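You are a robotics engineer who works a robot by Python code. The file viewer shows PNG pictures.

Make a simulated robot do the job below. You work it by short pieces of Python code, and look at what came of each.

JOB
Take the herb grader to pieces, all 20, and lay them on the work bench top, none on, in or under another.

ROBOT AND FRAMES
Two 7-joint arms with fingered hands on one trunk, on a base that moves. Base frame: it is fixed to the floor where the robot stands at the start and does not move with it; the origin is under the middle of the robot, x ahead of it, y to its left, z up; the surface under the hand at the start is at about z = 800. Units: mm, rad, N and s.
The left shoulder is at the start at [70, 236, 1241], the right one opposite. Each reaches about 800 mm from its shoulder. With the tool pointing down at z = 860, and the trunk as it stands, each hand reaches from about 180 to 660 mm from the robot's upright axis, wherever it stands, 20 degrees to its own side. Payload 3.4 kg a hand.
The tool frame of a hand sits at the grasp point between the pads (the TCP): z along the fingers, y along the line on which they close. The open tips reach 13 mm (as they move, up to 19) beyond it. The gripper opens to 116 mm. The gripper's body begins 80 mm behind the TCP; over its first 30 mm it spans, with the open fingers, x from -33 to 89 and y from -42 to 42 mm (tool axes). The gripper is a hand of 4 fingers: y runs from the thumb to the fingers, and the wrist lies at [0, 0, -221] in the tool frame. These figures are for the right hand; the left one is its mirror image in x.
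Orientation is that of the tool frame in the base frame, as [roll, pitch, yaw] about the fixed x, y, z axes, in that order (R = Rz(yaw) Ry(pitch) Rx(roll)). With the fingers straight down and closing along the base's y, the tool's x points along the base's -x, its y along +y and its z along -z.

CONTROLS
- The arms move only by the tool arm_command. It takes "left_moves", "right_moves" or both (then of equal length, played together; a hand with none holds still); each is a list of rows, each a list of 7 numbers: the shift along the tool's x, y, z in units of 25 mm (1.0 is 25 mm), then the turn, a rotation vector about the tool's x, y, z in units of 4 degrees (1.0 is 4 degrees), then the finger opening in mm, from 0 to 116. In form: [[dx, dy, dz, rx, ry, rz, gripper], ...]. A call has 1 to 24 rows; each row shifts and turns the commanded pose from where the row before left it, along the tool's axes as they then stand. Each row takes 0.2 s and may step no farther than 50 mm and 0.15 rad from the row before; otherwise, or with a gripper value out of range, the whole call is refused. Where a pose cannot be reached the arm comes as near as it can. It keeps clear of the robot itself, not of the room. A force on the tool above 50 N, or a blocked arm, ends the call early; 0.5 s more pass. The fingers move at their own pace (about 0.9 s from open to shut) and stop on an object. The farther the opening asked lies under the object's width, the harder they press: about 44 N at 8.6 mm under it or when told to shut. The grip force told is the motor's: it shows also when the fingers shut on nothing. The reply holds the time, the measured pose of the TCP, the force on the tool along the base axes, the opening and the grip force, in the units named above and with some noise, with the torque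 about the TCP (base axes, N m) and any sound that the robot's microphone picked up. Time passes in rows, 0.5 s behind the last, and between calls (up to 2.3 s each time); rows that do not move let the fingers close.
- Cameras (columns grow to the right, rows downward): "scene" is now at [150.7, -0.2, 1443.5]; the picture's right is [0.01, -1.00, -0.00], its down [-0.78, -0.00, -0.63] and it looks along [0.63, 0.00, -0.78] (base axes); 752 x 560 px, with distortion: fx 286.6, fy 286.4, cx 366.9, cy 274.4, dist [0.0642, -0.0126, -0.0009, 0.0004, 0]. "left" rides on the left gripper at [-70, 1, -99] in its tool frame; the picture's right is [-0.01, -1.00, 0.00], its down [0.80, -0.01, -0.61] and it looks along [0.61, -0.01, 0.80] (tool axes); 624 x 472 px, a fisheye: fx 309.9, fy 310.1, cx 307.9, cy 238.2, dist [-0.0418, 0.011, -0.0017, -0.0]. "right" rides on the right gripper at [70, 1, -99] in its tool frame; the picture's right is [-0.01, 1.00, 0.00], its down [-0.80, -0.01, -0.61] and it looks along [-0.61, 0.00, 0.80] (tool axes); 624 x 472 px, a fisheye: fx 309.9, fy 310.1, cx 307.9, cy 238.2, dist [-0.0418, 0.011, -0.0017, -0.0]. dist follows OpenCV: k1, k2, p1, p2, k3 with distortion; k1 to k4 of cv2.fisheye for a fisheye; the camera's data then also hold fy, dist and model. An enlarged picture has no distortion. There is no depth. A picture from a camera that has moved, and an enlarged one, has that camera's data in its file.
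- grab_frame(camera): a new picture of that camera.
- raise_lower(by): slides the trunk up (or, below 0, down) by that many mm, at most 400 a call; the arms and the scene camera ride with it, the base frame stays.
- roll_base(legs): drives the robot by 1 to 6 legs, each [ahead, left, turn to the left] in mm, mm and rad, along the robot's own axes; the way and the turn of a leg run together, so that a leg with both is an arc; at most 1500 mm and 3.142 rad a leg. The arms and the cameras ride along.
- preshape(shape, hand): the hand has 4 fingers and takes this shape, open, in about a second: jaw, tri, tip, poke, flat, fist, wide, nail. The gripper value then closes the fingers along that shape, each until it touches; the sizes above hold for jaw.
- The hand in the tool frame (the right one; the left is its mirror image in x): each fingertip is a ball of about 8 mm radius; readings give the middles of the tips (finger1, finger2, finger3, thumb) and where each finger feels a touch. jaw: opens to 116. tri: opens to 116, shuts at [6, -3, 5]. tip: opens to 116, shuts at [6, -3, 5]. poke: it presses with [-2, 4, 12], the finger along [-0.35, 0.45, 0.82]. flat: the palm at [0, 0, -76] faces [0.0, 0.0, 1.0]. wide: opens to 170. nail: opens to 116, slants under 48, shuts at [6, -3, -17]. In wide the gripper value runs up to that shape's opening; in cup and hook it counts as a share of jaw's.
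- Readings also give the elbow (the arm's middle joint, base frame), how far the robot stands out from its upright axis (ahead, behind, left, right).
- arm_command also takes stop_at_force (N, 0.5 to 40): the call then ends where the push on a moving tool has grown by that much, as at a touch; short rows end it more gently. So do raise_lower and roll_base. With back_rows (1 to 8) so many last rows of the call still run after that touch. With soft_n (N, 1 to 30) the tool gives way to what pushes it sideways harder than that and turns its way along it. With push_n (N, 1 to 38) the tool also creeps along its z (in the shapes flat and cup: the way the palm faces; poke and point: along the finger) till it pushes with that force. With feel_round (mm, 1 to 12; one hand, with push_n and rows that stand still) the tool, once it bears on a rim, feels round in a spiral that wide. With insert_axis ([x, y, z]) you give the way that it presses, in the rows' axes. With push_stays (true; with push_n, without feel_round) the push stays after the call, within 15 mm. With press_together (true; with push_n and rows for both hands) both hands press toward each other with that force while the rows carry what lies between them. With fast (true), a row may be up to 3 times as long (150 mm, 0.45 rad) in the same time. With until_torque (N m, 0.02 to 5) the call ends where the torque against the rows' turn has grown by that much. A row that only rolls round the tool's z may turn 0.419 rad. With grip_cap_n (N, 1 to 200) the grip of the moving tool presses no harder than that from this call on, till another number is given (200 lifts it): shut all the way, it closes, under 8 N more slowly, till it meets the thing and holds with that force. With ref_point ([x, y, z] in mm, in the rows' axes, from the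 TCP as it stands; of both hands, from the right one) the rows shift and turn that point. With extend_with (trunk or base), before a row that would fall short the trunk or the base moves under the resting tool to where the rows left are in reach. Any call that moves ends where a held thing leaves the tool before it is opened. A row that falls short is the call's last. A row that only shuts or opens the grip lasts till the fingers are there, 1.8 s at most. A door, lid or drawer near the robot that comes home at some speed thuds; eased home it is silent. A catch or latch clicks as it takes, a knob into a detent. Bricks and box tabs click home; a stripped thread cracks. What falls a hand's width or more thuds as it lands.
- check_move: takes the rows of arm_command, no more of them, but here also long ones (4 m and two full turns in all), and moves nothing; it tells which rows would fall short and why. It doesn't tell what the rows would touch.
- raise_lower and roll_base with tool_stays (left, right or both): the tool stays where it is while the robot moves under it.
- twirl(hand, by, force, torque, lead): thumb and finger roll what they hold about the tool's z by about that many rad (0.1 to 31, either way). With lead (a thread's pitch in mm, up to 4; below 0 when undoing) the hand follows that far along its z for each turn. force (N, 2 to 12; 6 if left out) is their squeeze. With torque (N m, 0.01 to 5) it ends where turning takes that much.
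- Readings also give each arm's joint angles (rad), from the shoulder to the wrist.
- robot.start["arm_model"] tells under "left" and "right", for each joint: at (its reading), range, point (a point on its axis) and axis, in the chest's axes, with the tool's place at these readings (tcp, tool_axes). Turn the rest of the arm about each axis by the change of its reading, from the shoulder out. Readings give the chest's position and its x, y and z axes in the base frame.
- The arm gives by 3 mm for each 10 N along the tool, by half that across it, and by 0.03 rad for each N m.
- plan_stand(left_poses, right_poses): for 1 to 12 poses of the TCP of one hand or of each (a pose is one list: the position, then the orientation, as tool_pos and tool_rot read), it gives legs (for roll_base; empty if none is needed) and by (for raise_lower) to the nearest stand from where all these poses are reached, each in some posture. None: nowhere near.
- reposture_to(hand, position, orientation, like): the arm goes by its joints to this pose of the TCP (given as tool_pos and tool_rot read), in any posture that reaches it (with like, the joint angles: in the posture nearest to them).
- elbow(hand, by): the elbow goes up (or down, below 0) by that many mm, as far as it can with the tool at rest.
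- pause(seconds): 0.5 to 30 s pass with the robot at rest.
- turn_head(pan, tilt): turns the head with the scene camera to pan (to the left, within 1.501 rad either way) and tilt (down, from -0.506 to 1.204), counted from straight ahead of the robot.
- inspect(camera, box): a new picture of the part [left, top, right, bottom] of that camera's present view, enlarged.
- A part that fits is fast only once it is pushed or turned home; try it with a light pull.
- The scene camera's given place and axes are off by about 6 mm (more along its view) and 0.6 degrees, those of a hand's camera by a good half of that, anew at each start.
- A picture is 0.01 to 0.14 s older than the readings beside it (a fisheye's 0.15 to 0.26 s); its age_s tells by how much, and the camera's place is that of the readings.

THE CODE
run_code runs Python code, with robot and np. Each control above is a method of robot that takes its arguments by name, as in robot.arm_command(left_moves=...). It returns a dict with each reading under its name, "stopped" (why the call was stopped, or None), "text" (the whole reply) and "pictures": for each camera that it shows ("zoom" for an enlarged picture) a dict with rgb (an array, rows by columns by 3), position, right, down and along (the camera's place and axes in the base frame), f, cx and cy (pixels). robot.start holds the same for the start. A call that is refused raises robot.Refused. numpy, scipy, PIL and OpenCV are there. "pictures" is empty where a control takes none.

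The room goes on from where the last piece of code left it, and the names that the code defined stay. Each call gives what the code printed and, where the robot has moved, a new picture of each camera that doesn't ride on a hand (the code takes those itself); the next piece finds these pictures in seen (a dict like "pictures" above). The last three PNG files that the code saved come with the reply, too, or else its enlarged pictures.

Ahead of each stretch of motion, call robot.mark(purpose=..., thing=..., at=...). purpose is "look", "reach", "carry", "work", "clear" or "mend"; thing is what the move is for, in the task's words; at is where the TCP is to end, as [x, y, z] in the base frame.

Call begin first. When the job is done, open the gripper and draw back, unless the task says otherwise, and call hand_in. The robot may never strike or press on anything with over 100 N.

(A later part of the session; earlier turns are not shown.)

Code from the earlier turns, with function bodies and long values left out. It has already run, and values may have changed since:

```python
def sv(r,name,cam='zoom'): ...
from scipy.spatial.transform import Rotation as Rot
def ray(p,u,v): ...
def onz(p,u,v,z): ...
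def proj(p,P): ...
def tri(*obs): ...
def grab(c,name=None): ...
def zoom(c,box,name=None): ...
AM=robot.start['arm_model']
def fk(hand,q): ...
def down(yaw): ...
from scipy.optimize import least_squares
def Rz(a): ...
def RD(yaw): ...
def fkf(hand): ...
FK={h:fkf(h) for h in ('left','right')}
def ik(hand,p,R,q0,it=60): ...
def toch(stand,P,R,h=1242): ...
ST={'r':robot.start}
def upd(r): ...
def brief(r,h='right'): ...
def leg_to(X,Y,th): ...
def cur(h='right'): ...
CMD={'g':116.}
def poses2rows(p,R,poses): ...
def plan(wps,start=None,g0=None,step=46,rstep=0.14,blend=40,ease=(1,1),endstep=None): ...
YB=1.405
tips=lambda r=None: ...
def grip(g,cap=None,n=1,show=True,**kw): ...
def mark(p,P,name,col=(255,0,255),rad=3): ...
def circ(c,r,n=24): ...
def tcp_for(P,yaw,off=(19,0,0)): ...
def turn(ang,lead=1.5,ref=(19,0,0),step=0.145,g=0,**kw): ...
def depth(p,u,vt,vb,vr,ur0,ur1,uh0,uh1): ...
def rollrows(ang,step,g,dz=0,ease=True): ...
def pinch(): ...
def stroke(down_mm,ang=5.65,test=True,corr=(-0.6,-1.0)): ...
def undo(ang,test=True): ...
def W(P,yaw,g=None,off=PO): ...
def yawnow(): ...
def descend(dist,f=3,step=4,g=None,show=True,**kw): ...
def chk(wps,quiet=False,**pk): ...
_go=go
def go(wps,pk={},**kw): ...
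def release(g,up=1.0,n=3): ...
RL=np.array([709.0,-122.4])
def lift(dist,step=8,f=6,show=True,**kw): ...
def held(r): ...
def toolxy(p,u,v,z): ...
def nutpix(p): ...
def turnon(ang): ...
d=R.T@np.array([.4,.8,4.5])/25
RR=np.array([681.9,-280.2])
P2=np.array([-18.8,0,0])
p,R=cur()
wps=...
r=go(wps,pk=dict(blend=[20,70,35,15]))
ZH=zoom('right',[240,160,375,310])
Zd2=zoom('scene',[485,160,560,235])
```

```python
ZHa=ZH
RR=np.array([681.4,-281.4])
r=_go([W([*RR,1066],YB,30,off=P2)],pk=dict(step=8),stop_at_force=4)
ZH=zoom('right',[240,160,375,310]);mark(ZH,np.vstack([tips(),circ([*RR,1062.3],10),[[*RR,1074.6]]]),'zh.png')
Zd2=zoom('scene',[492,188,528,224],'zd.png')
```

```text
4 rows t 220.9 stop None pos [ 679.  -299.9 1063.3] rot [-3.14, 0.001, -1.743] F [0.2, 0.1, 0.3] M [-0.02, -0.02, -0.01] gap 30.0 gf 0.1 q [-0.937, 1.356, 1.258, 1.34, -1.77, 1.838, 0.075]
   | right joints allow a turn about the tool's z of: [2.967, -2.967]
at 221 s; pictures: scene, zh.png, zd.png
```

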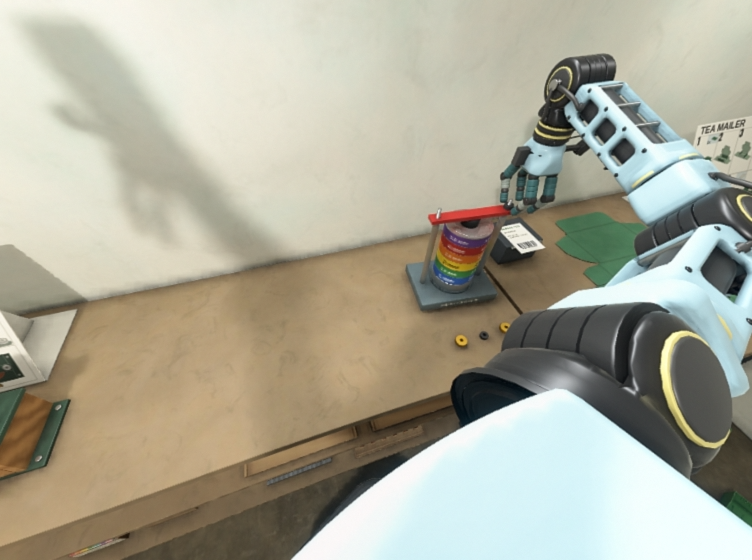

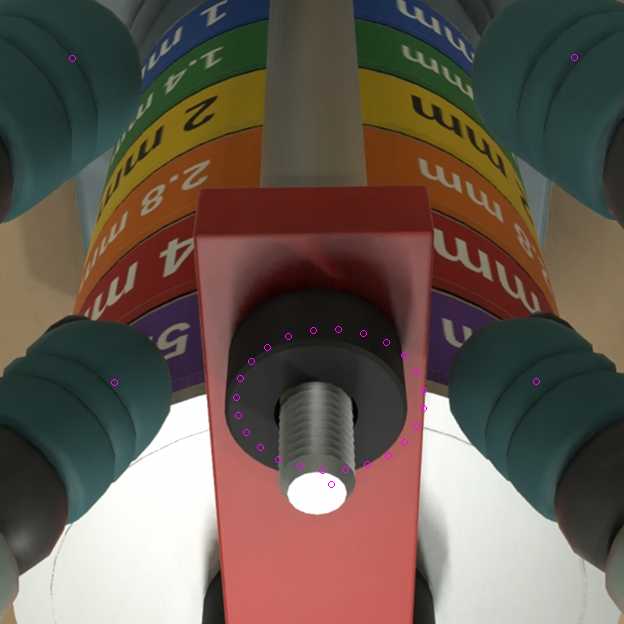

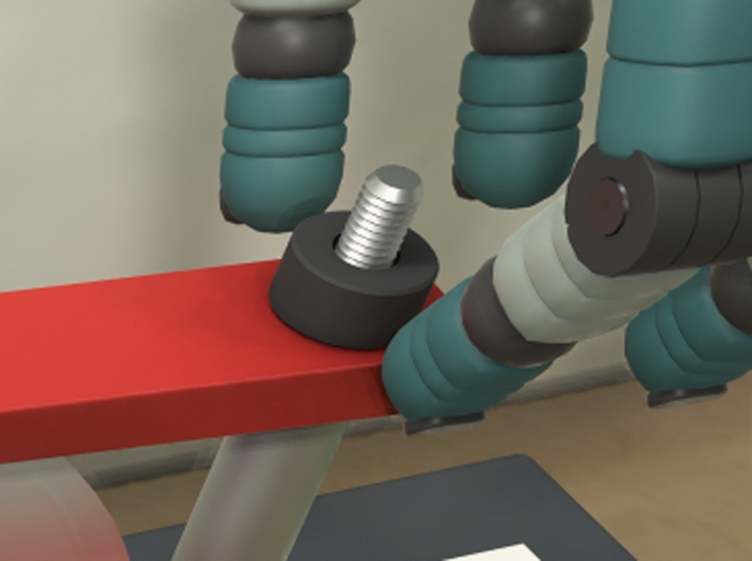

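```python
r=upd(robot.arm_command(right_moves=[[0,0,-3.2/25,0,0,0,28],[0,0,0,0,0,0,26]]+[[0,0,0,0,0,0,0]]*5,grip_cap_n=6));CMD['g']=0;brief(r);print(r['right_fingertips'])
ZH=zoom('right',[240,160,375,310],'zh.png')
```

```text
t 223.3 stop None pos [ 680.2 -300.  1067.4] rot [-3.14, 0.001, -1.743] F [-0.8, -1.0, 0.2] M [-0.02, 0.01, 0.02] gap 4.7 gf 5.6 q [-0.934, 1.358, 1.267, 1.34, -1.773, 1.848, 0.075]
   | right_touch: [-, [-21.6, 10.5, 3.9], [-21.4, -9.7, 4.1], -] / right joints allow a turn about the tool's z of: [2.967, -2.967]
[[19.1, 7.2, 3.5], [-19.0, 15.5, 3.8], [-19.7, -13.3, 4.1], [18.9, -4.9, 4.5]]
at 223 s; pictures: scene, zh.png
```

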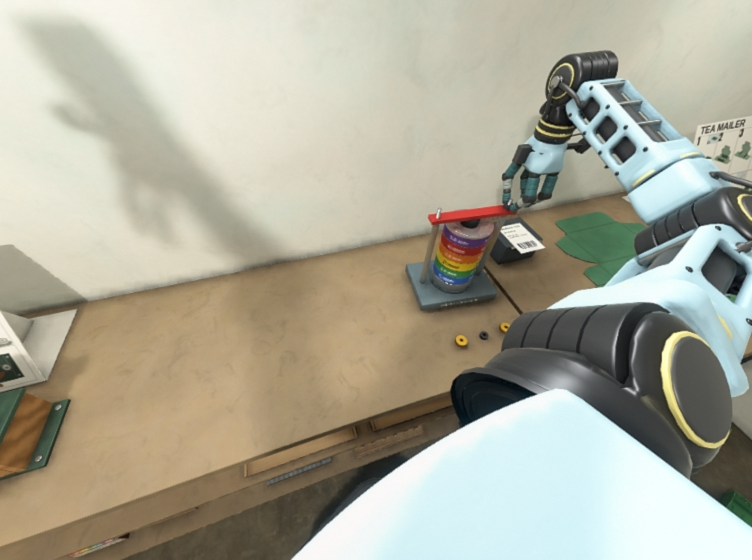

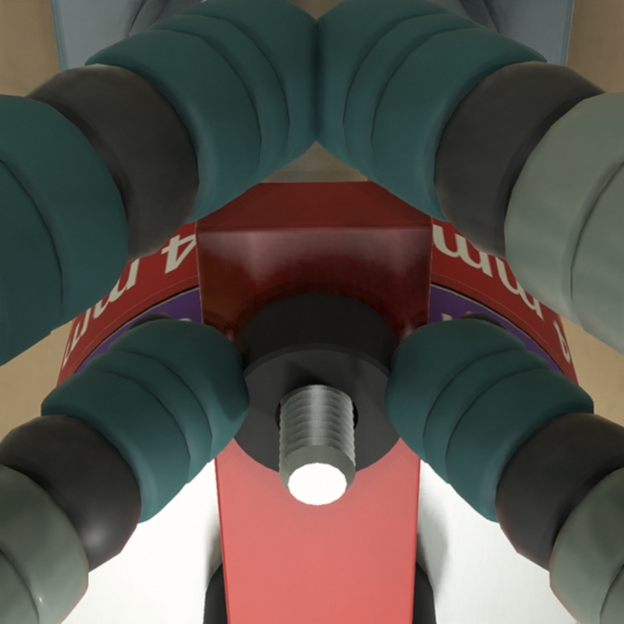

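```python
robot.mark(purpose="carry",thing="right collar",at=[529,-95,815])
r=lift(22,step=5,f=4)
assert not r['stopped'] and held(r)
p,R=cur();P2=np.array([-21,0,0])
wps=[(p+[-2,0,12],R,0),W([612,-245,1090],1.3,off=P2),W([555,-130,950],0.9,off=P2),W([534,-75,850],0.55,off=P2),W([534,-75,823],0.5,off=P2)]
r=go(wps,pk=dict(blend=[6,40,60,12]))
assert held(r)
r=descend(12,f=2.5,step=3)
H=grab('right','h.png')
Zd2=zoom('scene',[420,188,530,250],'zd.png')
```

```text
t 224.8 stop None pos [ 679.6 -301.5 1089.6] rot [-3.139, 0.001, -1.743] F [0.0, 0.0, 0.2] M [-0.04, 0.0, 0.02] gap 4.5 gf 6.4 q [-0.908, 1.384, 1.302, 1.319, -1.787, 1.908, 0.066]
   | right_touch: [-, [-21.4, 10.0, 4.4], [-21.3, -8.8, 4.5], -] / right joints allow a turn about the tool's z of: [2.967, -2.967]
12 rows t 227.6 stop None pos [513.3 -84.1 823.7] rot [3.138, -0.005, -2.637] F [-0.7, 0.9, 0.3] M [0.02, -0.02, 0.03] gap 4.3 gf 5.6 q [-0.881, 0.627, 0.489, 2.26, -2.374, 1.511, 1.499]
   | right_touch: [-, [-20.9, 9.9, 4.4], [-20.6, -8.6, 4.0], -] / right joints allow a turn about the tool's z of: [2.094, -4.712]
t 229.1 stop stopped in row 4 (right hand): the force on the tool changed by as much as was asked; the commanded pose now lies on the row's line, as far along as the tool got pos [514.1 -85.  814.1] rot [3.138, -0.003, -2.637] F [0.4, 0.5, 0.4] M [0.02, -0.03, 0.02] gap 4.4 gf 5.8 q [-0.869, 0.627, 0.464, 2.231, -2.388, 1.487, 1.492]
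   | right_touch: [-, [-20.8, 9.2, 3.6], [-21.5, -8.0, 3.8], -] / right joints allow a turn about the tool's z of: [2.094, -4.712] / stopped in row 4 (right hand): the force on the tool changed by as much as was asked; the commanded pose now lies on the row's line, as far along as the tool got
at 229 s; pictures: scene, h.png, zd.png
```

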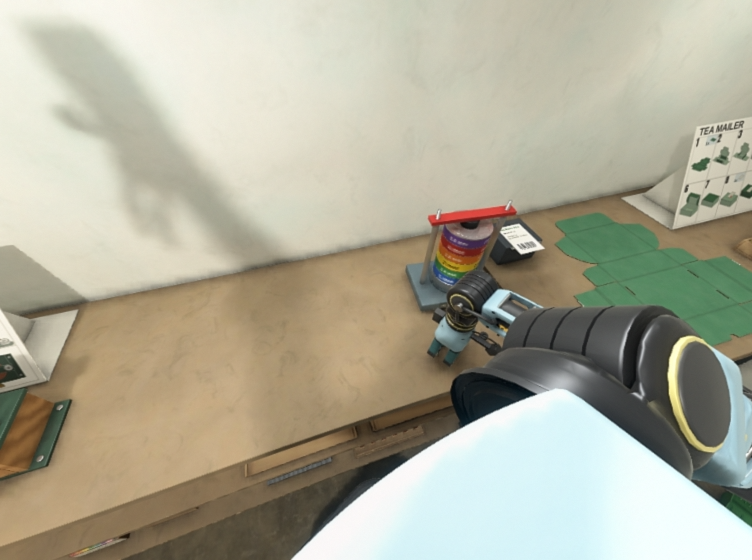

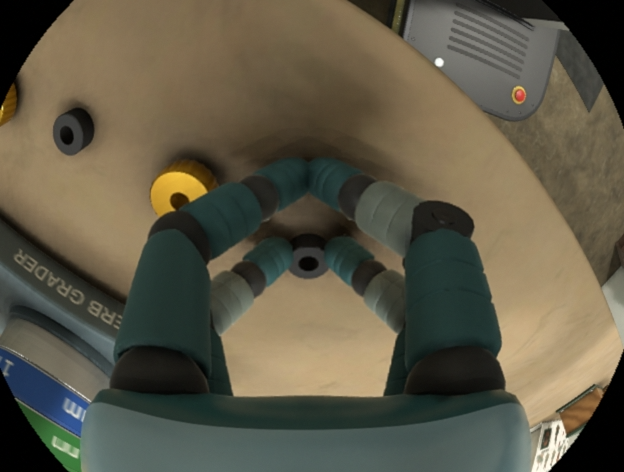

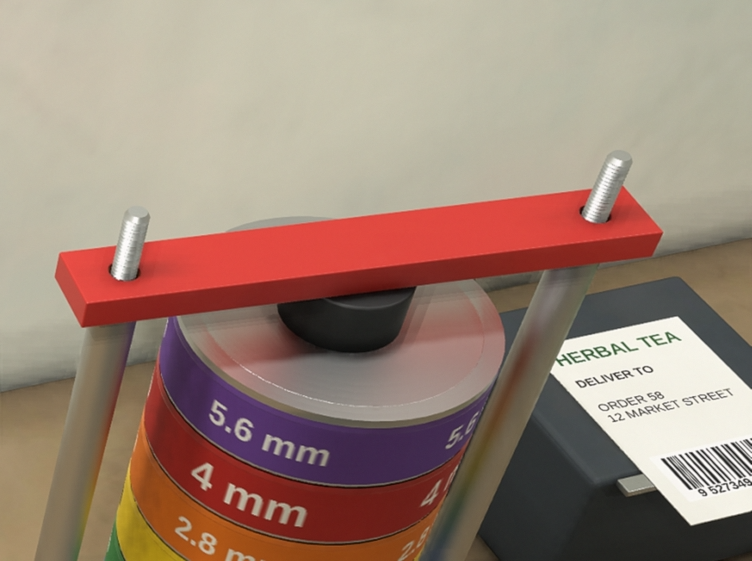

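```python
robot.mark(purpose="clear",thing="right collar",at=[514,-85,860])
r=release(32,0.5,2)
C=np.array([695.3,-201.4]);O=np.zeros(3);YB=1.399
robot.mark(purpose="reach",thing="red clamp bar",at=[695.3,-201.4,1055])
p,R=cur()
wps=[(p+[0,0,45],R,32),W([560,-150,970],0.9,off=O),W([618,-205,1105],1.25,off=O),W([*C,1105],YB,44,off=O),W([*C,1078],YB,44,off=O)]
r=go(wps,pk=dict(blend=[20,70,35,15]))
H=grab('right');mark(H,np.vstack([tips(),circ([*C,1054],13,4),[[*RL,1076.6],[*RR,1076.6]]]),'h.png')
ZH=zoom('right',[225,110,390,275]);mark(ZH,np.vstack([tips(),circ([*C,1042],20)]),'zh.png')
```

```text
13 rows t 233.5 stop None pos [ 694.8 -200.4 1077.3] rot [-3.141, -0.001, -1.743] F [-0.2, 0.1, -0.8] M [-0.02, -0.03, 0.01] gap 43.7 gf 0.0 q [-0.958, 1.415, 1.23, 1.604, -1.658, 1.836, 0.408]
   | right joints allow a turn about the tool's z of: [2.443, -3.316]
at 234 s; pictures: scene, h.png, zh.png
```

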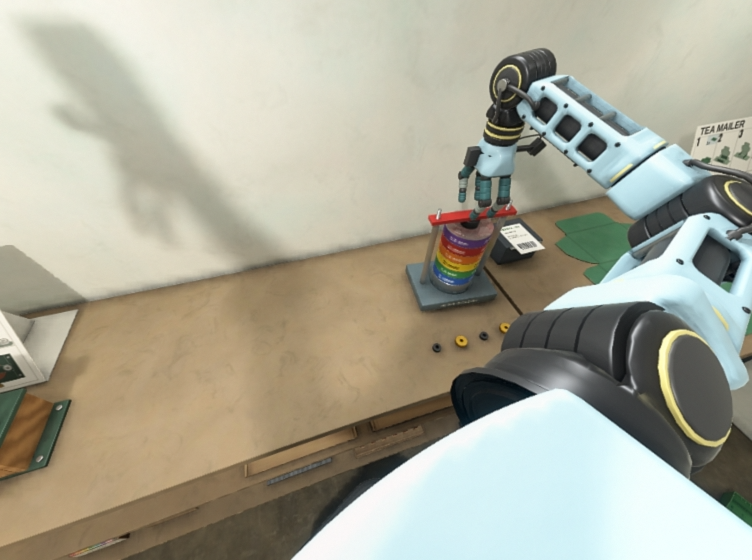

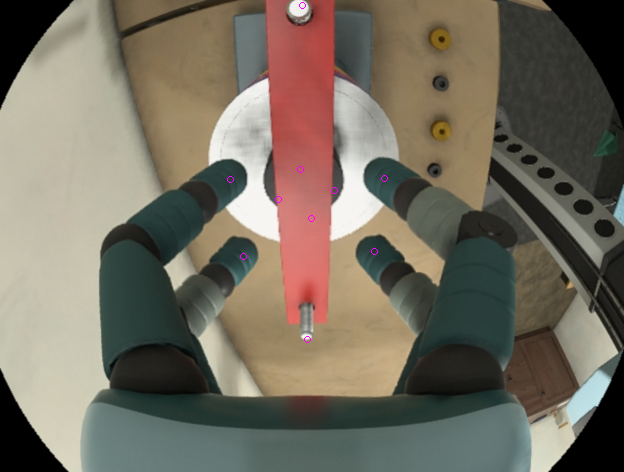

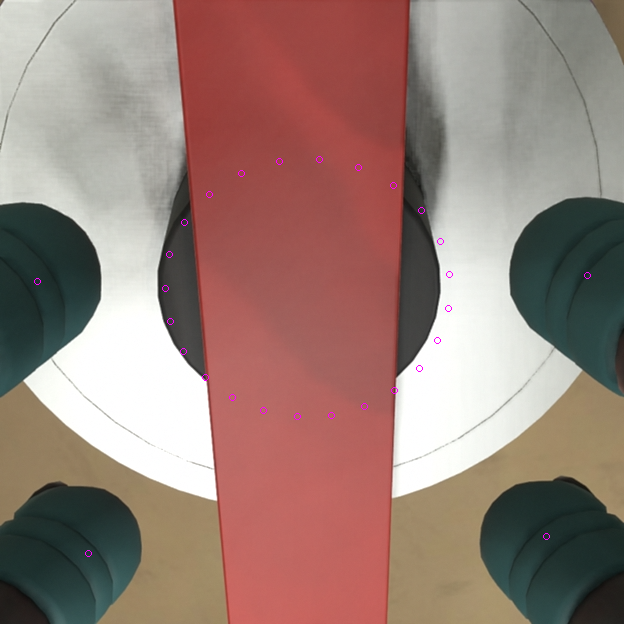

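```python
r=go([W([*C,1055.5],YB,40,off=O)],pk=dict(step=12))
r=grip(0,cap=14,n=5)
robot.mark(purpose="carry",thing="red clamp bar",at=[466,-185,815])
assert held(r)
r=lift(42,step=5,f=9)
H=grab('right','h.png');Zd2=zoom('scene',[415,165,535,255],'zd.png')
```

```text
3 rows t 234.8 stop None pos [ 693.6 -200.6 1056.6] rot [-3.14, -0.001, -1.743] F [0.1, -0.1, 0.8] M [0.01, 0.0, 0.04] gap 40.1 gf 0.0 q [-0.913, 1.391, 1.136, 1.614, -1.677, 1.785, 0.403]
   | right joints allow a turn about the tool's z of: [2.618, -3.316]
t 237.0 stop None pos [ 694.2 -202.2 1056.7] rot [-3.14, -0.001, -1.743] F [0.3, -0.7, -0.5] M [0.02, 0.0, -0.02] gap 23.2 gf 13.8 q [-0.913, 1.393, 1.134, 1.611, -1.677, 1.784, 0.403]
   | right_touch: [[18.8, 13.2, 3.7], [-19.0, 13.0, 3.6], [-17.8, -13.3, 3.6], [19.3, -12.8, 3.3]] / right joints allow a turn about the tool's z of: [2.618, -3.316]
   tips [[18.7, 17.2, 4.1], [-18.7, 17.8, 3.8], [-18.4, -17.8, 3.3], [18.6, -17.8, 3.9]]
t 239.3 stop None pos [ 696.2 -200.1 1098.7] rot [-3.138, -0.003, -1.743] F [-0.5, -0.2, -1.5] M [0.0, 0.0, 0.01] gap 23.0 gf 14.3 q [-0.852, 1.433, 1.189, 1.587, -1.665, 1.899, 0.408]
   | right_touch: [[19.1, 13.1, 4.2], [-18.6, 13.1, 4.2], [-19.2, -13.5, 4.0], [19.0, -12.7, 3.8]] / right joints allow a turn about the tool's z of: [2.443, -3.316]
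at 239 s; pictures: scene, h.png, zd.png
```

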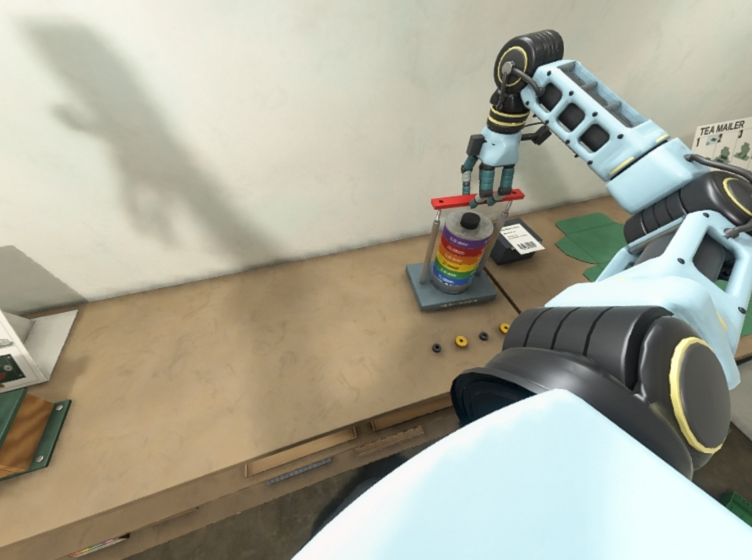

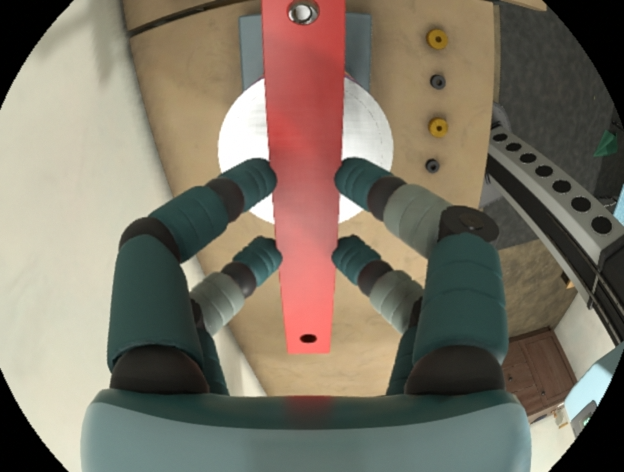

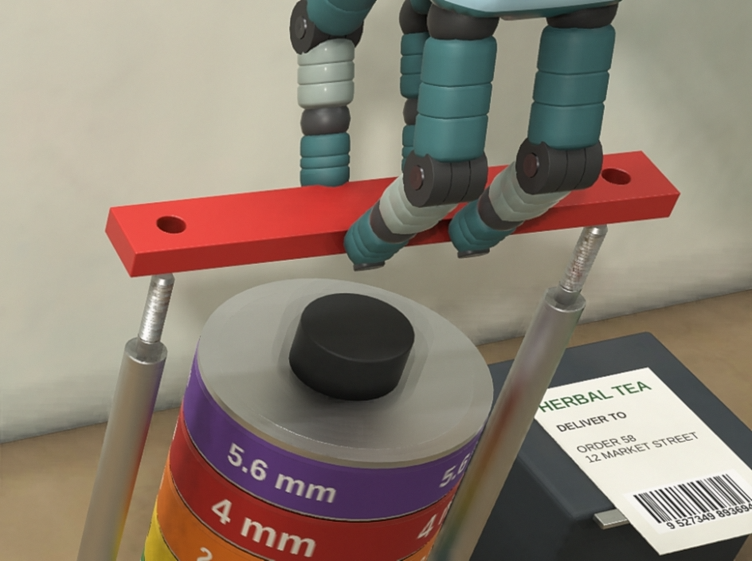

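```python
p,R=cur()
wps=[(p+[-25,-3,6],R,0),W([612,-235,1090],1.42,off=O),W([510,-205,930],1.46,off=O),W([468,-185,850],1.48,off=O),W([468,-185,823],1.48,off=O)]
r=go(wps,pk=dict(blend=[10,35,60,12]))
assert held(r)
r=descend(12,f=3,step=3)
H=grab('right','h.png')
Za=zoom('scene',[424,200,456,232],'za.png');Zb=zoom('scene',[400,195,530,320],'zb.png')
```

```text
12 rows t 242.1 stop None pos [ 466.1 -186.3  823.9] rot [3.138, 0.001, -1.662] F [0.3, 0.5, -1.7] M [-0.01, -0.02, -0.01] gap 23.2 gf 13.7 q [-0.915, 0.288, 0.831, 2.162, -2.361, 1.56, 0.002]
   | right_touch: [[18.2, 13.2, 4.6], [-19.2, 12.4, 4.1], [-18.4, -13.6, 4.0], [18.7, -13.0, 4.3]] / right joints allow a turn about the tool's z of: [3.491, -3.142]
t 243.7 stop stopped in row 4 (right hand): the force on the tool changed by as much as was asked; the commanded pose now lies on the row's line, as far along as the tool got pos [ 465.3 -185.1  814.1] rot [3.14, 0.001, -1.662] F [0.0, 0.6, -0.9] M [-0.01, -0.03, 0.03] gap 23.1 gf 13.5 q [-0.908, 0.288, 0.806, 2.136, -2.377, 1.534, -0.002]
   | right_touch: [[18.7, 12.4, 3.7], [-18.3, 12.2, 3.7], [-19.8, -13.9, 5.2], [19.7, -13.1, 4.4]] / right joints allow a turn about the tool's z of: [3.491, -3.142] / stopped in row 4 (right hand): the force on the tool changed by as much as was asked; the commanded pose now lies on the row's line, as far along as the tool got
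at 244 s; pictures: scene, h.png, za.png, zb.png
```

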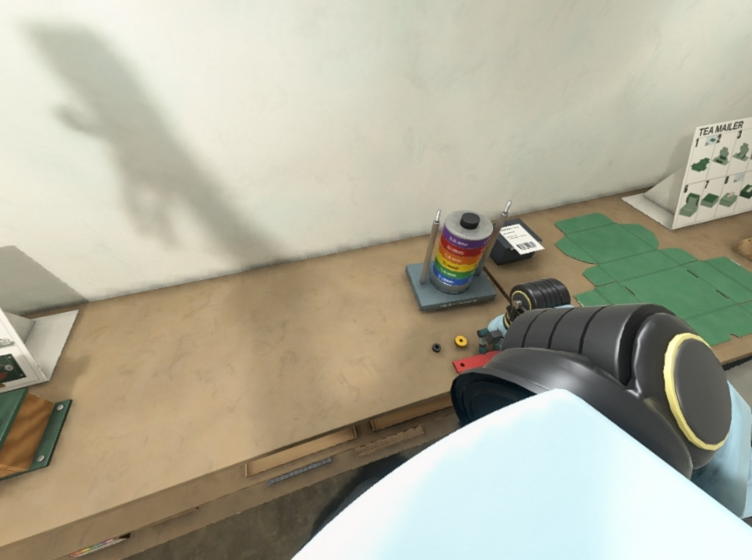

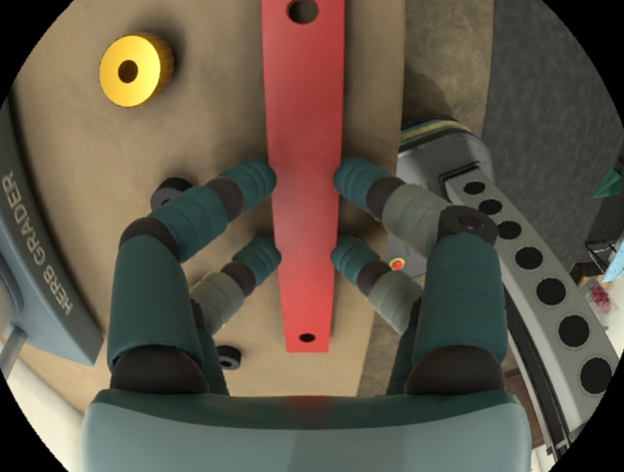

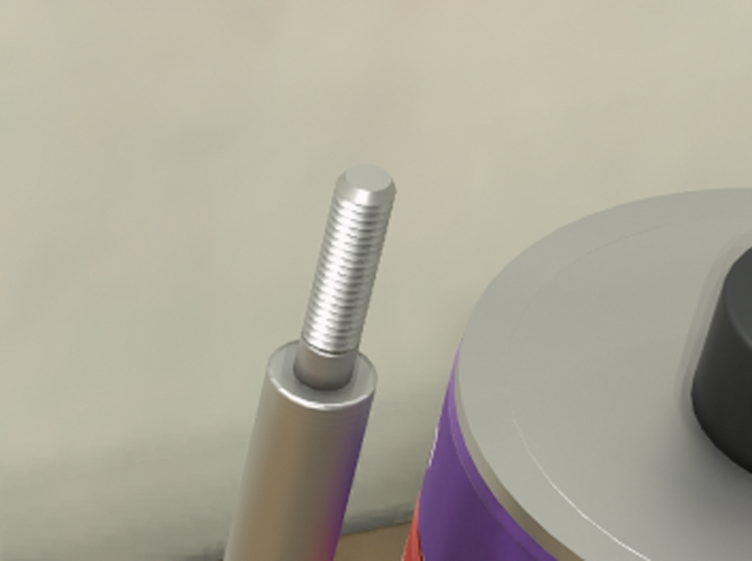

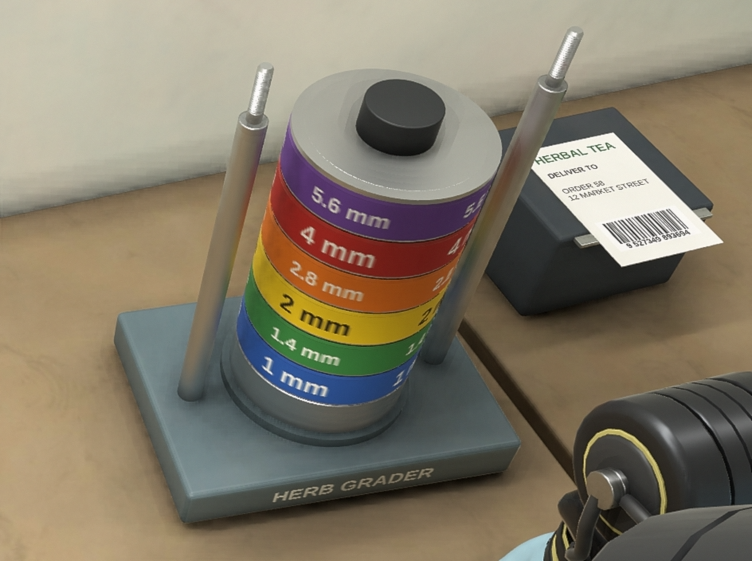

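```python
def zat(p,u,v,xy):
    o,d=ray(p,u,v);t=((np.array(xy)-o[:2])@d[:2])/(d[:2]@d[:2]);return (o+t*d)
cam=np.array(Zb['position']);e=(cam[:2]-C)/np.linalg.norm(cam[:2]-C)
print('tipL',zat(Zb,265,67,RL),'tipR',zat(Zb,574,31,RR),'knob top',zat(Zb,404,103,C),'knob bot',zat(Zb,392,156,C+20*e))
for n,(u,v) in dict(lidtop=(375,197),p=(374,203),red=(365,240),org=(356,274),yel=(348,309),grn=(340,342),blu=(332,373),pan=(325,404),panb=(319,431),ringb=(315,447)).items(): print(n,zat(Zb,u,v,C+55*e))
robot.mark(purpose="clear",thing="red clamp bar",at=[465,-185,860])
r=release(38,0.5,2)
robot.mark(purpose="reach",thing="lid",at=[695.3,-201.4,1038])
p,R=cur()
wps=[(p+[0,0,45],R,38),W([535,-215,960],1.45,off=O),W([615,-225,1080],1.4,off=O),W([*C,1085],YB,56,off=O),W([*C,1062],YB,56,off=O)]
r=go(wps,pk=dict(blend=[20,70,35,12]))
ZH=zoom('right',[225,110,390,275]);mark(ZH,np.vstack([tips(),circ([*C,1042],20)]),'zh.png')
H=grab('right');mark(H,np.vstack([circ([*C,1022],55),[[*RL,1076.6],[*RR,1076.6]]]),'h.png',rad=2)
```

```text
tipL [ 709.1 -122.3 1074. ] tipR [ 681.8 -281.1 1072.6] knob top [ 695.2 -201.5 1040.9] knob bot [ 679.2 -189.2 1022.6]
lidtop [ 655.5 -163.4 1023.1]
p [ 655.2 -163.7 1019.3]
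red [ 654.1 -164.8  995. ]
org [ 653.2 -165.7  971.2]
yel [ 651.8 -167.   945.7]
grn [ 650.6 -168.2  920.2]
blu [ 649.6 -169.1  894.8]
pan [ 648.1 -170.5  868.3]
panb [ 646.7 -171.8  844.2]
ringb [ 646.  -172.4  829.2]
12 rows t 248.4 stop None pos [ 696.1 -201.6 1061.7] rot [-3.138, -0.002, -1.741] F [-0.8, -1.0, -0.5] M [-0.03, -0.03, 0.0] gap 55.2 gf 0.2 q [-0.794, 1.389, 1.049, 1.606, -1.696, 1.815, 0.4]
   | right joints allow a turn about the tool's z of: [2.618, -3.316]
at 248 s; pictures: scene, zh.png, h.png
```

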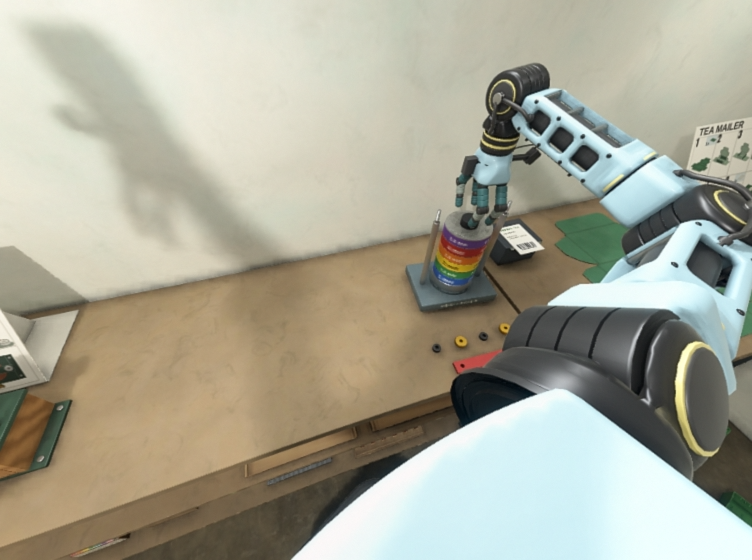

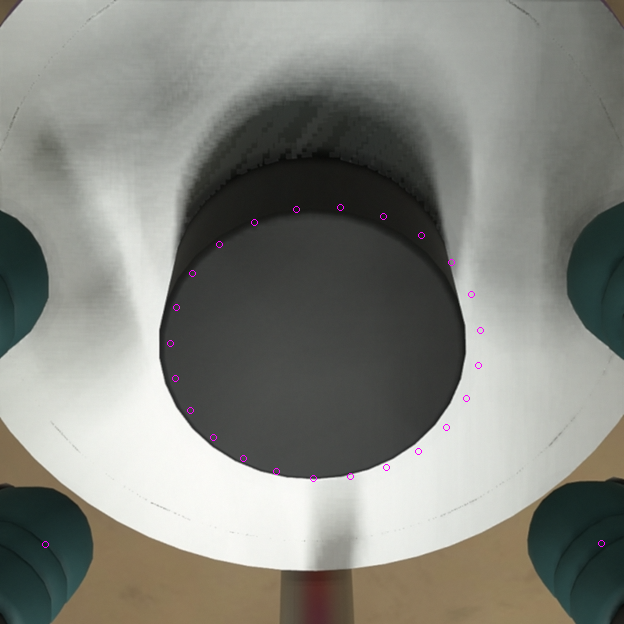

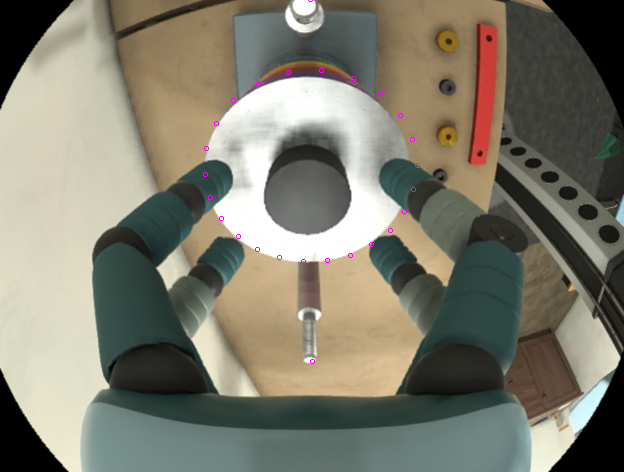

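```python
r=go([W([*C,1040.5],YB,50,off=O)],pk=dict(step=12))
r=grip(0,cap=16,n=5)
assert held(r)
robot.mark(purpose="carry",thing="lid",at=[790,-20,830])
r=lift(20,step=5,f=9)
assert held(r) and not r['stopped']
p,R=cur()
r=go([(p+[0,0,60],R,0)])
H=grab('right','h.png');Zd2=zoom('scene',[415,165,535,275],'zd.png')
```

```text
3 rows t 249.5 stop None pos [ 696.2 -200.7 1041.3] rot [-3.136, -0.002, -1.741] F [0.0, 0.1, 0.5] M [0.0, -0.02, 0.0] gap 49.1 gf 0.1 q [-0.808, 1.37, 1.007, 1.614, -1.707, 1.758, 0.398]
   | right joints allow a turn about the tool's z of: [2.618, -3.316]
t 252.3 stop None pos [ 695.9 -200.7 1041.6] rot [-3.136, -0.002, -1.741] F [-0.4, -0.2, -0.4] M [0.02, -0.03, -0.01] gap 18.4 gf 15.7 q [-0.808, 1.37, 1.009, 1.616, -1.707, 1.761, 0.398]
   | right_touch: [[15.4, 12.4, 4.2], [-15.4, 13.7, 3.6], [-15.9, -12.0, 3.6], [15.8, -10.3, 3.2]] / right joints allow a turn about the tool's z of: [2.618, -3.316]
   tips [[19.1, 15.6, 2.9], [-19.1, 17.6, 4.2], [-18.4, -16.4, 4.8], [20.3, -12.2, 3.2]]
t 253.7 stop None pos [ 694.5 -201.1 1061.2] rot [3.138, 0.001, -1.742] F [0.0, -0.3, -2.0] M [-0.03, 0.02, -0.02] gap 18.3 gf 15.9 q [-0.782, 1.388, 1.037, 1.604, -1.695, 1.82, 0.398]
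   | right_touch: [[15.0, 13.1, 3.7], [-15.4, 13.4, 3.3], [-14.5, -12.6, 4.1], [15.7, -10.4, 3.0]] / right joints allow a turn about the tool's z of: [2.618, -3.316]
4 rows t 255.0 stop None pos [ 694.1 -202.4 1120.5] rot [3.138, 0.001, -1.742] F [-0.3, -0.2, -1.4] M [0.01, 0.03, 0.02] gap 18.3 gf 16.0 q [-0.702, 1.454, 1.108, 1.555, -1.672, 1.972, 0.396]
   | right_touch: [[14.4, 12.3, 3.7], [-14.6, 14.4, 4.2], [-15.5, -13.2, 4.1], [15.6, -10.4, 2.8]] / right joints allow a turn about the tool's z of: [2.618, -3.316]
at 255 s; pictures: scene, h.png, zd.png
```

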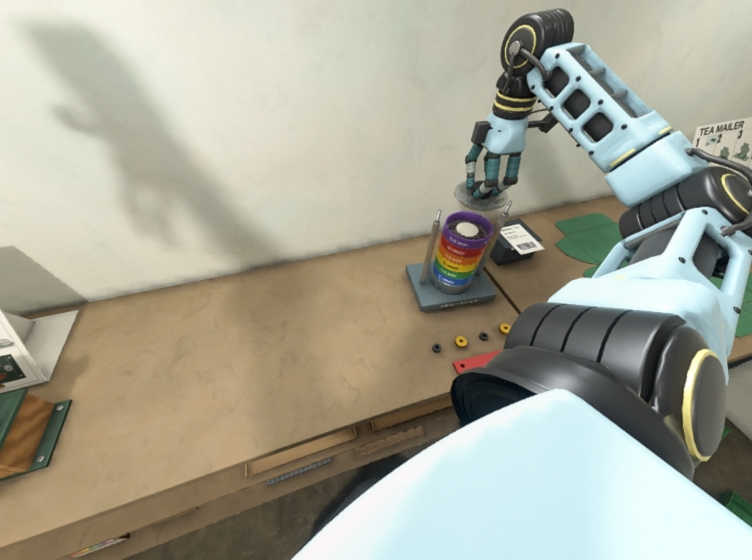

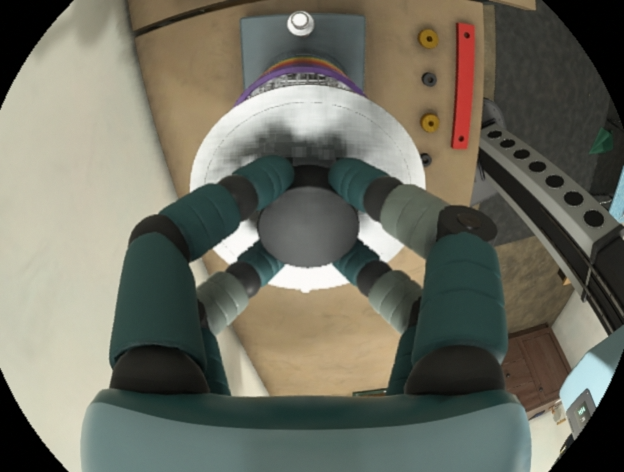

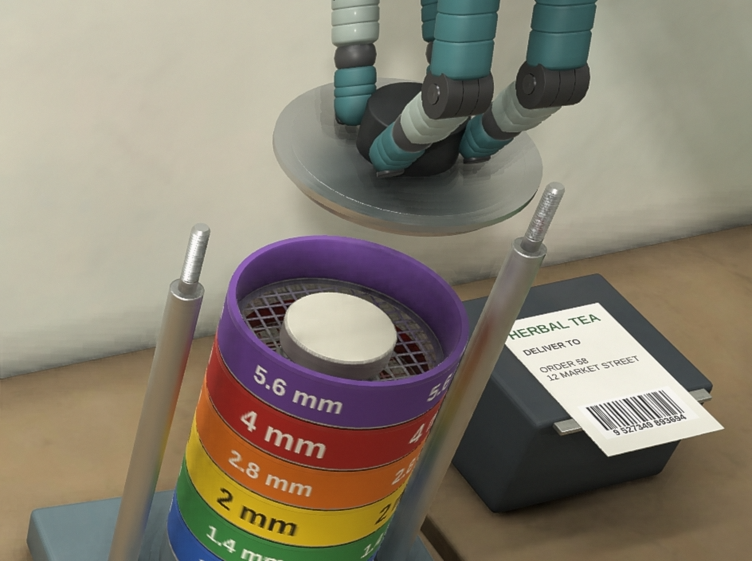

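```python
print('rim c',zat(Zd2,347,308,C))
for z in (1019.5,):
    print('outer',np.linalg.norm(onz(Zd2,225,295,z)-onz(Zd2,469,322,z)),'inner',np.linalg.norm(onz(Zd2,234,296,z)-onz(Zd2,460,321,z)),onz(Zd2,347,308,z))
for z in (1000,1005,1010): print(z,'puck',onz(Zd2,340,327,z),np.linalg.norm(onz(Zd2,285,322,z)-onz(Zd2,395,333,z)))
print('mesh back',zat(Zd2,345,278,C-50*e),'rim back',zat(Zd2,352,241,C-50*e))
# finger joints from the hand camera at an opening of 44 mm
tc=dict(H);tc.update(position=np.array([70,1,-99.]),right=np.array([-0.01,1,0]),down=np.array([-0.8,-0.01,-0.61]),along=np.array([-0.61,0,0.8]))
def onx(u,v,x):
    o,d=ray(tc,u,v);return o+d*(x-o[0])/d[0]
for n,uv in dict(tipL=(229,177),dipL=(196,197),pipL=(130,246),tipR=(383,175),dipR=(417,197),pipR=(484,240)).items(): print(n,onx(*uv,19))
for n,uv in dict(tipL=(238,253),dipL=(215,277),tipR=(375,252),dipR=(397,276)).items(): print(n,onx(*uv,-19))
p,R=cur();LP=np.array([790,-20.])
wps=[W([735,-60,1120],0.9,0,off=O),W([785,-22,1020],0.45,off=O),W([*LP,870],0.1,off=O),W([*LP,836],0.1,off=O)]
r=go(wps,pk=dict(blend=[40,60,12]))
assert held(r)
r=descend(18,f=3,step=3)
H=grab('right','h.png');Za=zoom('scene',[440,205,500,255],'za.png')
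```

```text
rim c [ 695.  -201.7 1019.3]
outer 107.35857403507207 inner 99.43773561930222 [ 694.8 -201.5 1019.5]
1000 puck [ 702.7 -209.1 1000. ] 50.02841832509653
1005 puck [ 698.1 -204.4 1005. ] 49.468064177190016
1010 puck [ 693.5 -199.8 1010. ] 48.9077100292834
mesh back [ 734.1 -233.3  998.8] rim back [ 735.6 -231.7 1019.9]
tipL [ 19.  -29.3   7.5]
dipL [ 19.  -38.4  -7.5]
pipL [ 19.  -52.6 -35.3]
tipR [19.  30.2  8. ]
dipR [19.  39.  -8.9]
pipR [ 19.   54.2 -33.7]
tipL [-19.  -30.7   7. ]
dipL [-19.  -38.2  -8.8]
tipR [-19.   31.2   7. ]
dipR [-19.   38.   -8.9]
14 right hand would fall short: row 13, 14 (row 13: joint 1, 2 at its end (1 is at the shoulder); short by 22.0 mm and 0.0 rad; another posture of the arm reaches the last pose; with extend_with the robot looks for a place from which
Traceback (most recent call last):
  File "code53", line 14, in <module>
    r=go(wps,pk=dict(blend=[40,60,12]))
  File "code31", line 10, in go
    if not chk(wps,quiet=True,**pk): raise RuntimeError('path not in reach')
                                     ^^^^^^^^^^^^^^^^^^^^^^^^^^^^^^^^^^^^^^^
RuntimeError: path not in reach
at 255 s; pictures: scene
```

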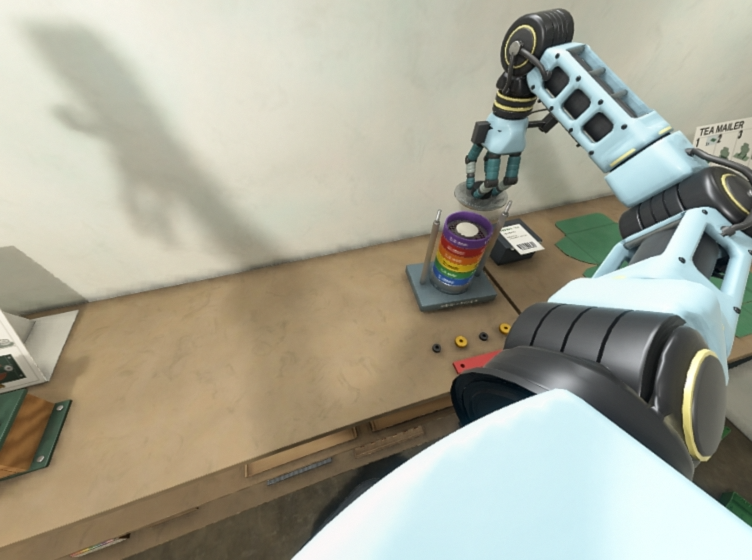

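```python
def chest():
    r=ST['r'];return np.array(r['chest position']),np.array(r['chest axes']).T
def fkb(q):
    c,A=chest();t,R,ps,ax=FK['right'](np.array(q));return c+A@t,A@R,c+ps@A.T
q0=np.array(ST['r']['right_joint angles']);t,R,ps=fkb(q0);print('model',t,'meas',cur()[0]);dm=cur()[0]-t
def ikb(P,R,like,it=80):
    c,A=chest();lo,hi=np.array(AM['right']['range']).T;like=np.array(like,float)
    def res(q):
        t,Rt,ps,ax=FK['right'](q);return np.r_[(c+A@t+dm-P)/10,Rot.from_matrix(R@(A@Rt).T).as_rotvec()*30,0.05*(q-like)]
    s=least_squares(res,np.clip(like,lo+.05,hi-.05),bounds=(lo+.02,hi-.02));return s.x,np.abs(s.fun[:6]).max()
for P,yaw in (([694,-202,1120],YB),([735,-60,1130],0.9),([750,-10,1130],0.9),([740,0,1150],0.8),([760,0,1100],0.6)):
    q1,err=ikb(np.array(P,float),RD(yaw),[1.6,1.4,-1.2,1.5,-1.6,1.8,1.0])
    print(P,np.round(q1,2).tolist(),round(err,3))
    for s in np.linspace(0,1,9)[1:]:
        t,R,ps=fkb(q0+(q1-q0)*s);print('    ',t+dm,'tilt %.2f'%np.arccos(-R[2,2]),'elbow',ps[3])
```

```text
model [ 678.6 -205.9 1123.7] meas [ 694.1 -202.4 1120.5]
[694, -202, 1120] [1.56, 1.67, -1.25, 1.55, -1.58, 1.89, 0.4] 0.0
     [ 703.2 -185.4 1120. ] tilt 0.01 elbow [ 407.9 -237.4 1228.7]
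     [ 709.9 -173.9 1123.2] tilt 0.01 elbow [ 415.  -234.3 1234. ]
     [ 713.7 -168.8 1128.2] tilt 0.02 elbow [ 418.4 -232.7 1241.1]
     [ 714.5 -170.  1133.2] tilt 0.04 elbow [ 417.8 -232.9 1248.4]
     [ 712.3 -176.1 1136.2] tilt 0.05 elbow [ 413.8 -234.5 1254. ]
     [ 707.5 -185.4 1135.8] tilt 0.05 elbow [ 407.1 -237.4 1256.5]
     [ 701.  -195.  1130.5] tilt 0.03 elbow [ 399.2 -240.8 1254.9]
code54:15: RuntimeWarning: invalid value encountered in arccos
  t,R,ps=fkb(q0+(q1-q0)*s);print('    ',t+dm,'tilt %.2f'%np.arccos(-R[2,2]),'elbow',ps[3])
     [ 694. -202. 1120.] tilt nan elbow [ 391.6 -244.  1248.8]
[735, -60, 1130] [1.58, 1.35, -1.24, 1.6, -1.56, 1.92, 1.27] 0.0
     [ 697.8 -185.8 1109.2] tilt 0.04 elbow [ 403.7 -238.5 1218.6]
     [ 703.3 -165.5 1100.8] tilt 0.08 elbow [ 412.1 -234.2 1212.3]
     [ 709.7 -142.8 1096.1] tilt 0.10 elbow [ 422.5 -228.7 1209. ]
     [ 716.4 -119.5 1095.7] tilt 0.11 elbow [ 434.  -222.4 1209.3]
     [ 722.7  -97.8 1099.5] tilt 0.10 elbow [ 445.6 -215.9 1213.9]
     [ 728.   -79.5 1106.9] tilt 0.08 elbow [ 455.9 -209.7 1222.6]
     [ 732.2  -66.4 1117.4] tilt 0.05 elbow [ 463.7 -204.6 1235.1]
     [ 735.  -60. 1130.] tilt nan elbow [ 468.1 -201.  1250.5]
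[750, -10, 1130] [1.59, 1.21, -1.25, 1.55, -1.57, 1.92, 1.37] 0.0
     [ 695.9 -188.  1103.4] tilt 0.06 elbow [ 401.8 -238.9 1214.1]
     [ 701.5 -165.3 1089. ] tilt 0.11 elbow [ 410.7 -233.5 1202.7]
     [ 709.7 -136.1 1079.7] tilt 0.16 elbow [ 424.1 -225.6 1194.8]
     [ 719.3 -103.3 1077.2] tilt 0.18 elbow [ 440.6 -215.6 1192.3]
     [ 728.7  -70.7 1081.7] tilt 0.17 elbow [ 458.4 -204.3 1196.6]
     [ 737.1  -42.1 1092.8] tilt 0.14 elbow [ 475.2 -192.9 1208.4]
     [ 744.1  -20.9 1109.2] tilt 0.08 elbow [ 488.8 -182.6 1227.2]
     [ 750.  -10. 1130.] tilt nan elbow [ 496.8 -174.5 1251.9]
[740, 0, 1150] [1.62, 1.19, -1.24, 1.57, -1.55, 1.97, 1.51] 0.0
     [ 694.9 -186.9 1105. ] tilt 0.07 elbow [ 401.7 -238.9 1213.7]
     [ 699.7 -162.8 1092.3] tilt 0.12 elbow [ 410.9 -233.4 1202. ]
     [ 707.3 -132.  1085.2] tilt 0.17 elbow [ 424.8 -225.  1193.9]
     [ 716.1  -97.6 1085.3] tilt 0.19 elbow [ 442.1 -214.5 1191.7]
     [ 724.4  -63.5 1092.9] tilt 0.18 elbow [ 460.6 -202.7 1196.9]
     [ 731.3  -33.6 1107. ] tilt 0.15 elbow [ 477.9 -190.8 1210. ]
     [ 736.4  -11.5 1126.5] tilt 0.09 elbow [ 491.5 -180.1 1230.5]
     [ 740.   -0. 1150.] tilt nan elbow [ 499.  -171.7 1257.2]
[760, 0, 1100] [1.53, 1.19, -1.28, 1.53, -1.59, 1.84, 1.67] 0.0
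     [ 696.6 -188.8 1099.6] tilt 0.06 elbow [ 401.3 -239.  1213.2]
     [ 702.9 -166.1 1080.9] tilt 0.11 elbow [ 410.  -233.5 1200.7]
     [ 712.  -135.9 1067.4] tilt 0.16 elbow [ 423.5 -225.3 1191.5]
     [ 722.6 -101.4 1060.7] tilt 0.18 elbow [ 440.4 -214.7 1187.7]
     [ 733.2  -66.5 1061.4] tilt 0.18 elbow [ 458.9 -202.7 1190.9]
     [ 742.9  -35.4 1068.8] tilt 0.15 elbow [ 476.9 -190.3 1201.7]
     [ 751.7  -12.1 1082. ] tilt 0.09 elbow [ 491.9 -178.9 1219.9]
     [ 760.   -0. 1100.] tilt nan elbow [ 501.7 -169.5 1244.5]
at 255 s; pictures: none, as the robot has not moved
```

```python
P=np.array([716,-140,1150.]);yaw=1.2
q1,err=ikb(P,RD(yaw),[1.6,1.4,-1.2,1.5,-1.6,1.8,1.0]);print(np.round(q1,2).tolist(),err)
zs=[fkb(q0+(q1-q0)*s)[0]+dm for s in np.linspace(0,1,11)];print(np.array(zs))
assert min(z[2] for z in zs)>1115 and err<0.05
robot.mark(purpose="carry",thing="lid",at=[790,-20,826])
r=upd(robot.reposture_to(hand='right',position=P.tolist(),orientation=Rot.from_matrix(RD(yaw)).as_euler('xyz').tolist(),like=q1.tolist()));brief(r)
def reach_test(P,yaw):
    return chk([W([725,-45,1125],yaw*.5+.6,0,off=O),W([P[0]*.8+145,P[1]*.8-9,930],yaw,off=O),W([*P,822],yaw,off=O)])
for P,yaw in (([790,-20],.1),([802,115],1),([812,225],1.5),([703,328],2),([592,406],2),([600,500],2),([568,136],1.5),([500,245],2),([510,400],2),([520,500],2),([600,-10],1),([540,60],1)):
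    print(P,end=' ');reach_test(P,yaw)
```

```text
[1.61, 1.5, -1.2, 1.55, -1.58, 1.99, 0.77] 1.932133463343402e-05
[[ 694.1 -202.4 1120.5]
 [ 698.3 -190.2 1117.4]
 [ 702.6 -178.3 1116.5]
 [ 706.7 -167.4 1117.5]
 [ 710.2 -157.9 1120.2]
 [ 713.1 -150.1 1124.1]
 [ 715.3 -144.3 1128.9]
 [ 716.7 -140.5 1134.2]
 [ 717.2 -138.6 1139.7]
 [ 717.  -138.6 1145.1]
 [ 716.  -140.  1150. ]]
t 258.9 stop None pos [ 716.6 -140.5 1150.2] rot [-3.139, -0.002, -1.939] F [0.3, 0.0, -1.7] M [0.0, 0.03, 0.03] gap 18.1 gf 15.9 q [1.147, 1.499, -0.723, 1.56, -1.611, 1.993, 0.763]
   | right_touch: [[14.9, 12.1, 2.3], [-15.5, 14.3, 3.3], [-14.9, -12.6, 3.6], [15.9, -9.8, 3.8]]
[790, -20] 14 every row is in reach
[802, 115] 13 every row is in reach
[812, 225] 14 every row is in reach
[703, 328] 16 every row is in reach
[592, 406] 18 every row is in reach
[600, 500] 20 right hand would fall short: row 19, 20 (row 19: the arm would meet the robot's body; short by 18.0 mm and 0.0 rad; the last pose is in reach with the trunk moved by -100.0 mm; with extend_with the robot looks for a place from whi
[568, 136] 14 every row is in reach
[500, 245] 16 every row is in reach
[510, 400] 19 every row is in reach
[520, 500] 20 right hand would fall short: row 20 (row 20: the arm would meet the robot's body; short by 7.0 mm and 0.0 rad; the last pose is in reach with the trunk moved by -100.0 mm; with extend_with the robot looks for a place from which th
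[600, -10] 12 every row is in reach
[540, 60] 13 every row is in reach
at 259 s; pictures: scene
```

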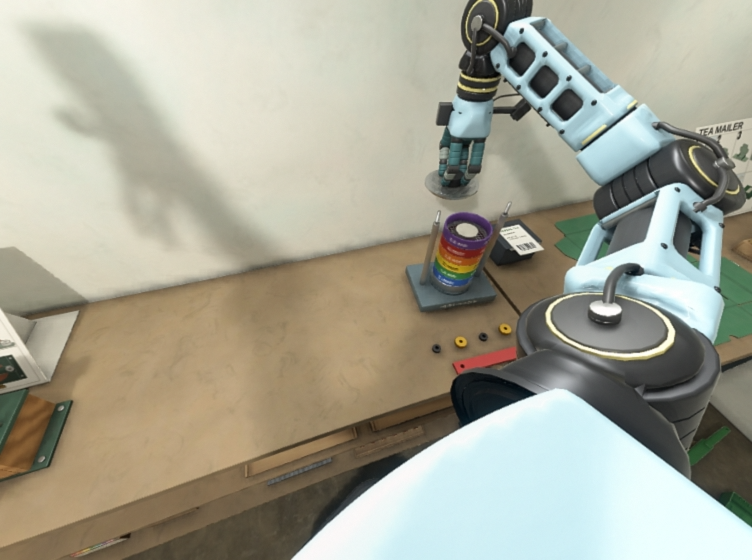

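```python
from scipy.optimize import minimize
X0=np.array([[795,-25],[805,110],[683,52],[693,187],[703,322],[572,130],[582,265],[592,400],[800,222],[600,-12],[540,40],[503,200],[514,335],[690,425]],float)
rad=np.array([54]*8+[25]*6);SH=np.array([307,52.])
ub=np.array([np.cos(YB),np.sin(YB)])
def cons(v):
    X=v[:-1].reshape(-1,2);g=v[-1];o=[]
    for i in range(14):
        for j in range(i): o.append(np.linalg.norm(X[i]-X[j])-rad[i]-rad[j]-g)
        d=np.linalg.norm(X[i]-SH);o+=[530-d,d-235,440-X[i,1],X[i,0]-rad[i]-(432+.09*X[i,1])-30,(915+.11*X[i,1])-112-X[i,0]]
        o+=[(X[i]-C)@ub-105-rad[i]-g,np.linalg.norm(X[i]-[534,-75])-rad[i]-10-g]
    return np.array(o)
s=minimize(lambda v:-v[-1]+1e-4*np.sum((v[:-1]-X0.ravel())**2),np.r_[X0.ravel(),20],constraints=dict(type='ineq',fun=cons),method='SLSQP',options=dict(maxiter=400))
SP=s.x[:-1].reshape(-1,2);print('gap',s.x[-1]);print(SP.T)
for P in SP:
    ok=chk([W([725,-45,1125],1.3,0,off=O),W([P[0]*.8+145,P[1]*.8-9,930],1.5,off=O),W([*P,816],1.5,off=O)],quiet=True)
    if not ok: print('  ^',P)
Sx=grab('scene');mark(Sx,np.vstack([circ([*p_,801],r_,40) for p_,r_ in zip(SP,rad)]),'lay.png',rad=1)
```

```text
gap 30.707744862155398
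[[800.  815.2 685.3 700.4 755.7 573.5 597.5 592.9 809.5 603.6 540.8 506.8 519.3 698.3]
 [-27.  110.8  50.9 188.8 316.  133.  281.8 440.  220.4 -22.4  28.2 220.1 358.7 409.5]]
17 right hand would fall short: row 17 (row 17: the arm is stretched; short by 12.0 mm and 0.0 rad; the last pose is in reach with the trunk moved by -50.0 mm; with extend_with the robot looks for a place from which the rows are in r
  ^ [698.3 409.5]
at 259 s; pictures: scene, lay.png
```

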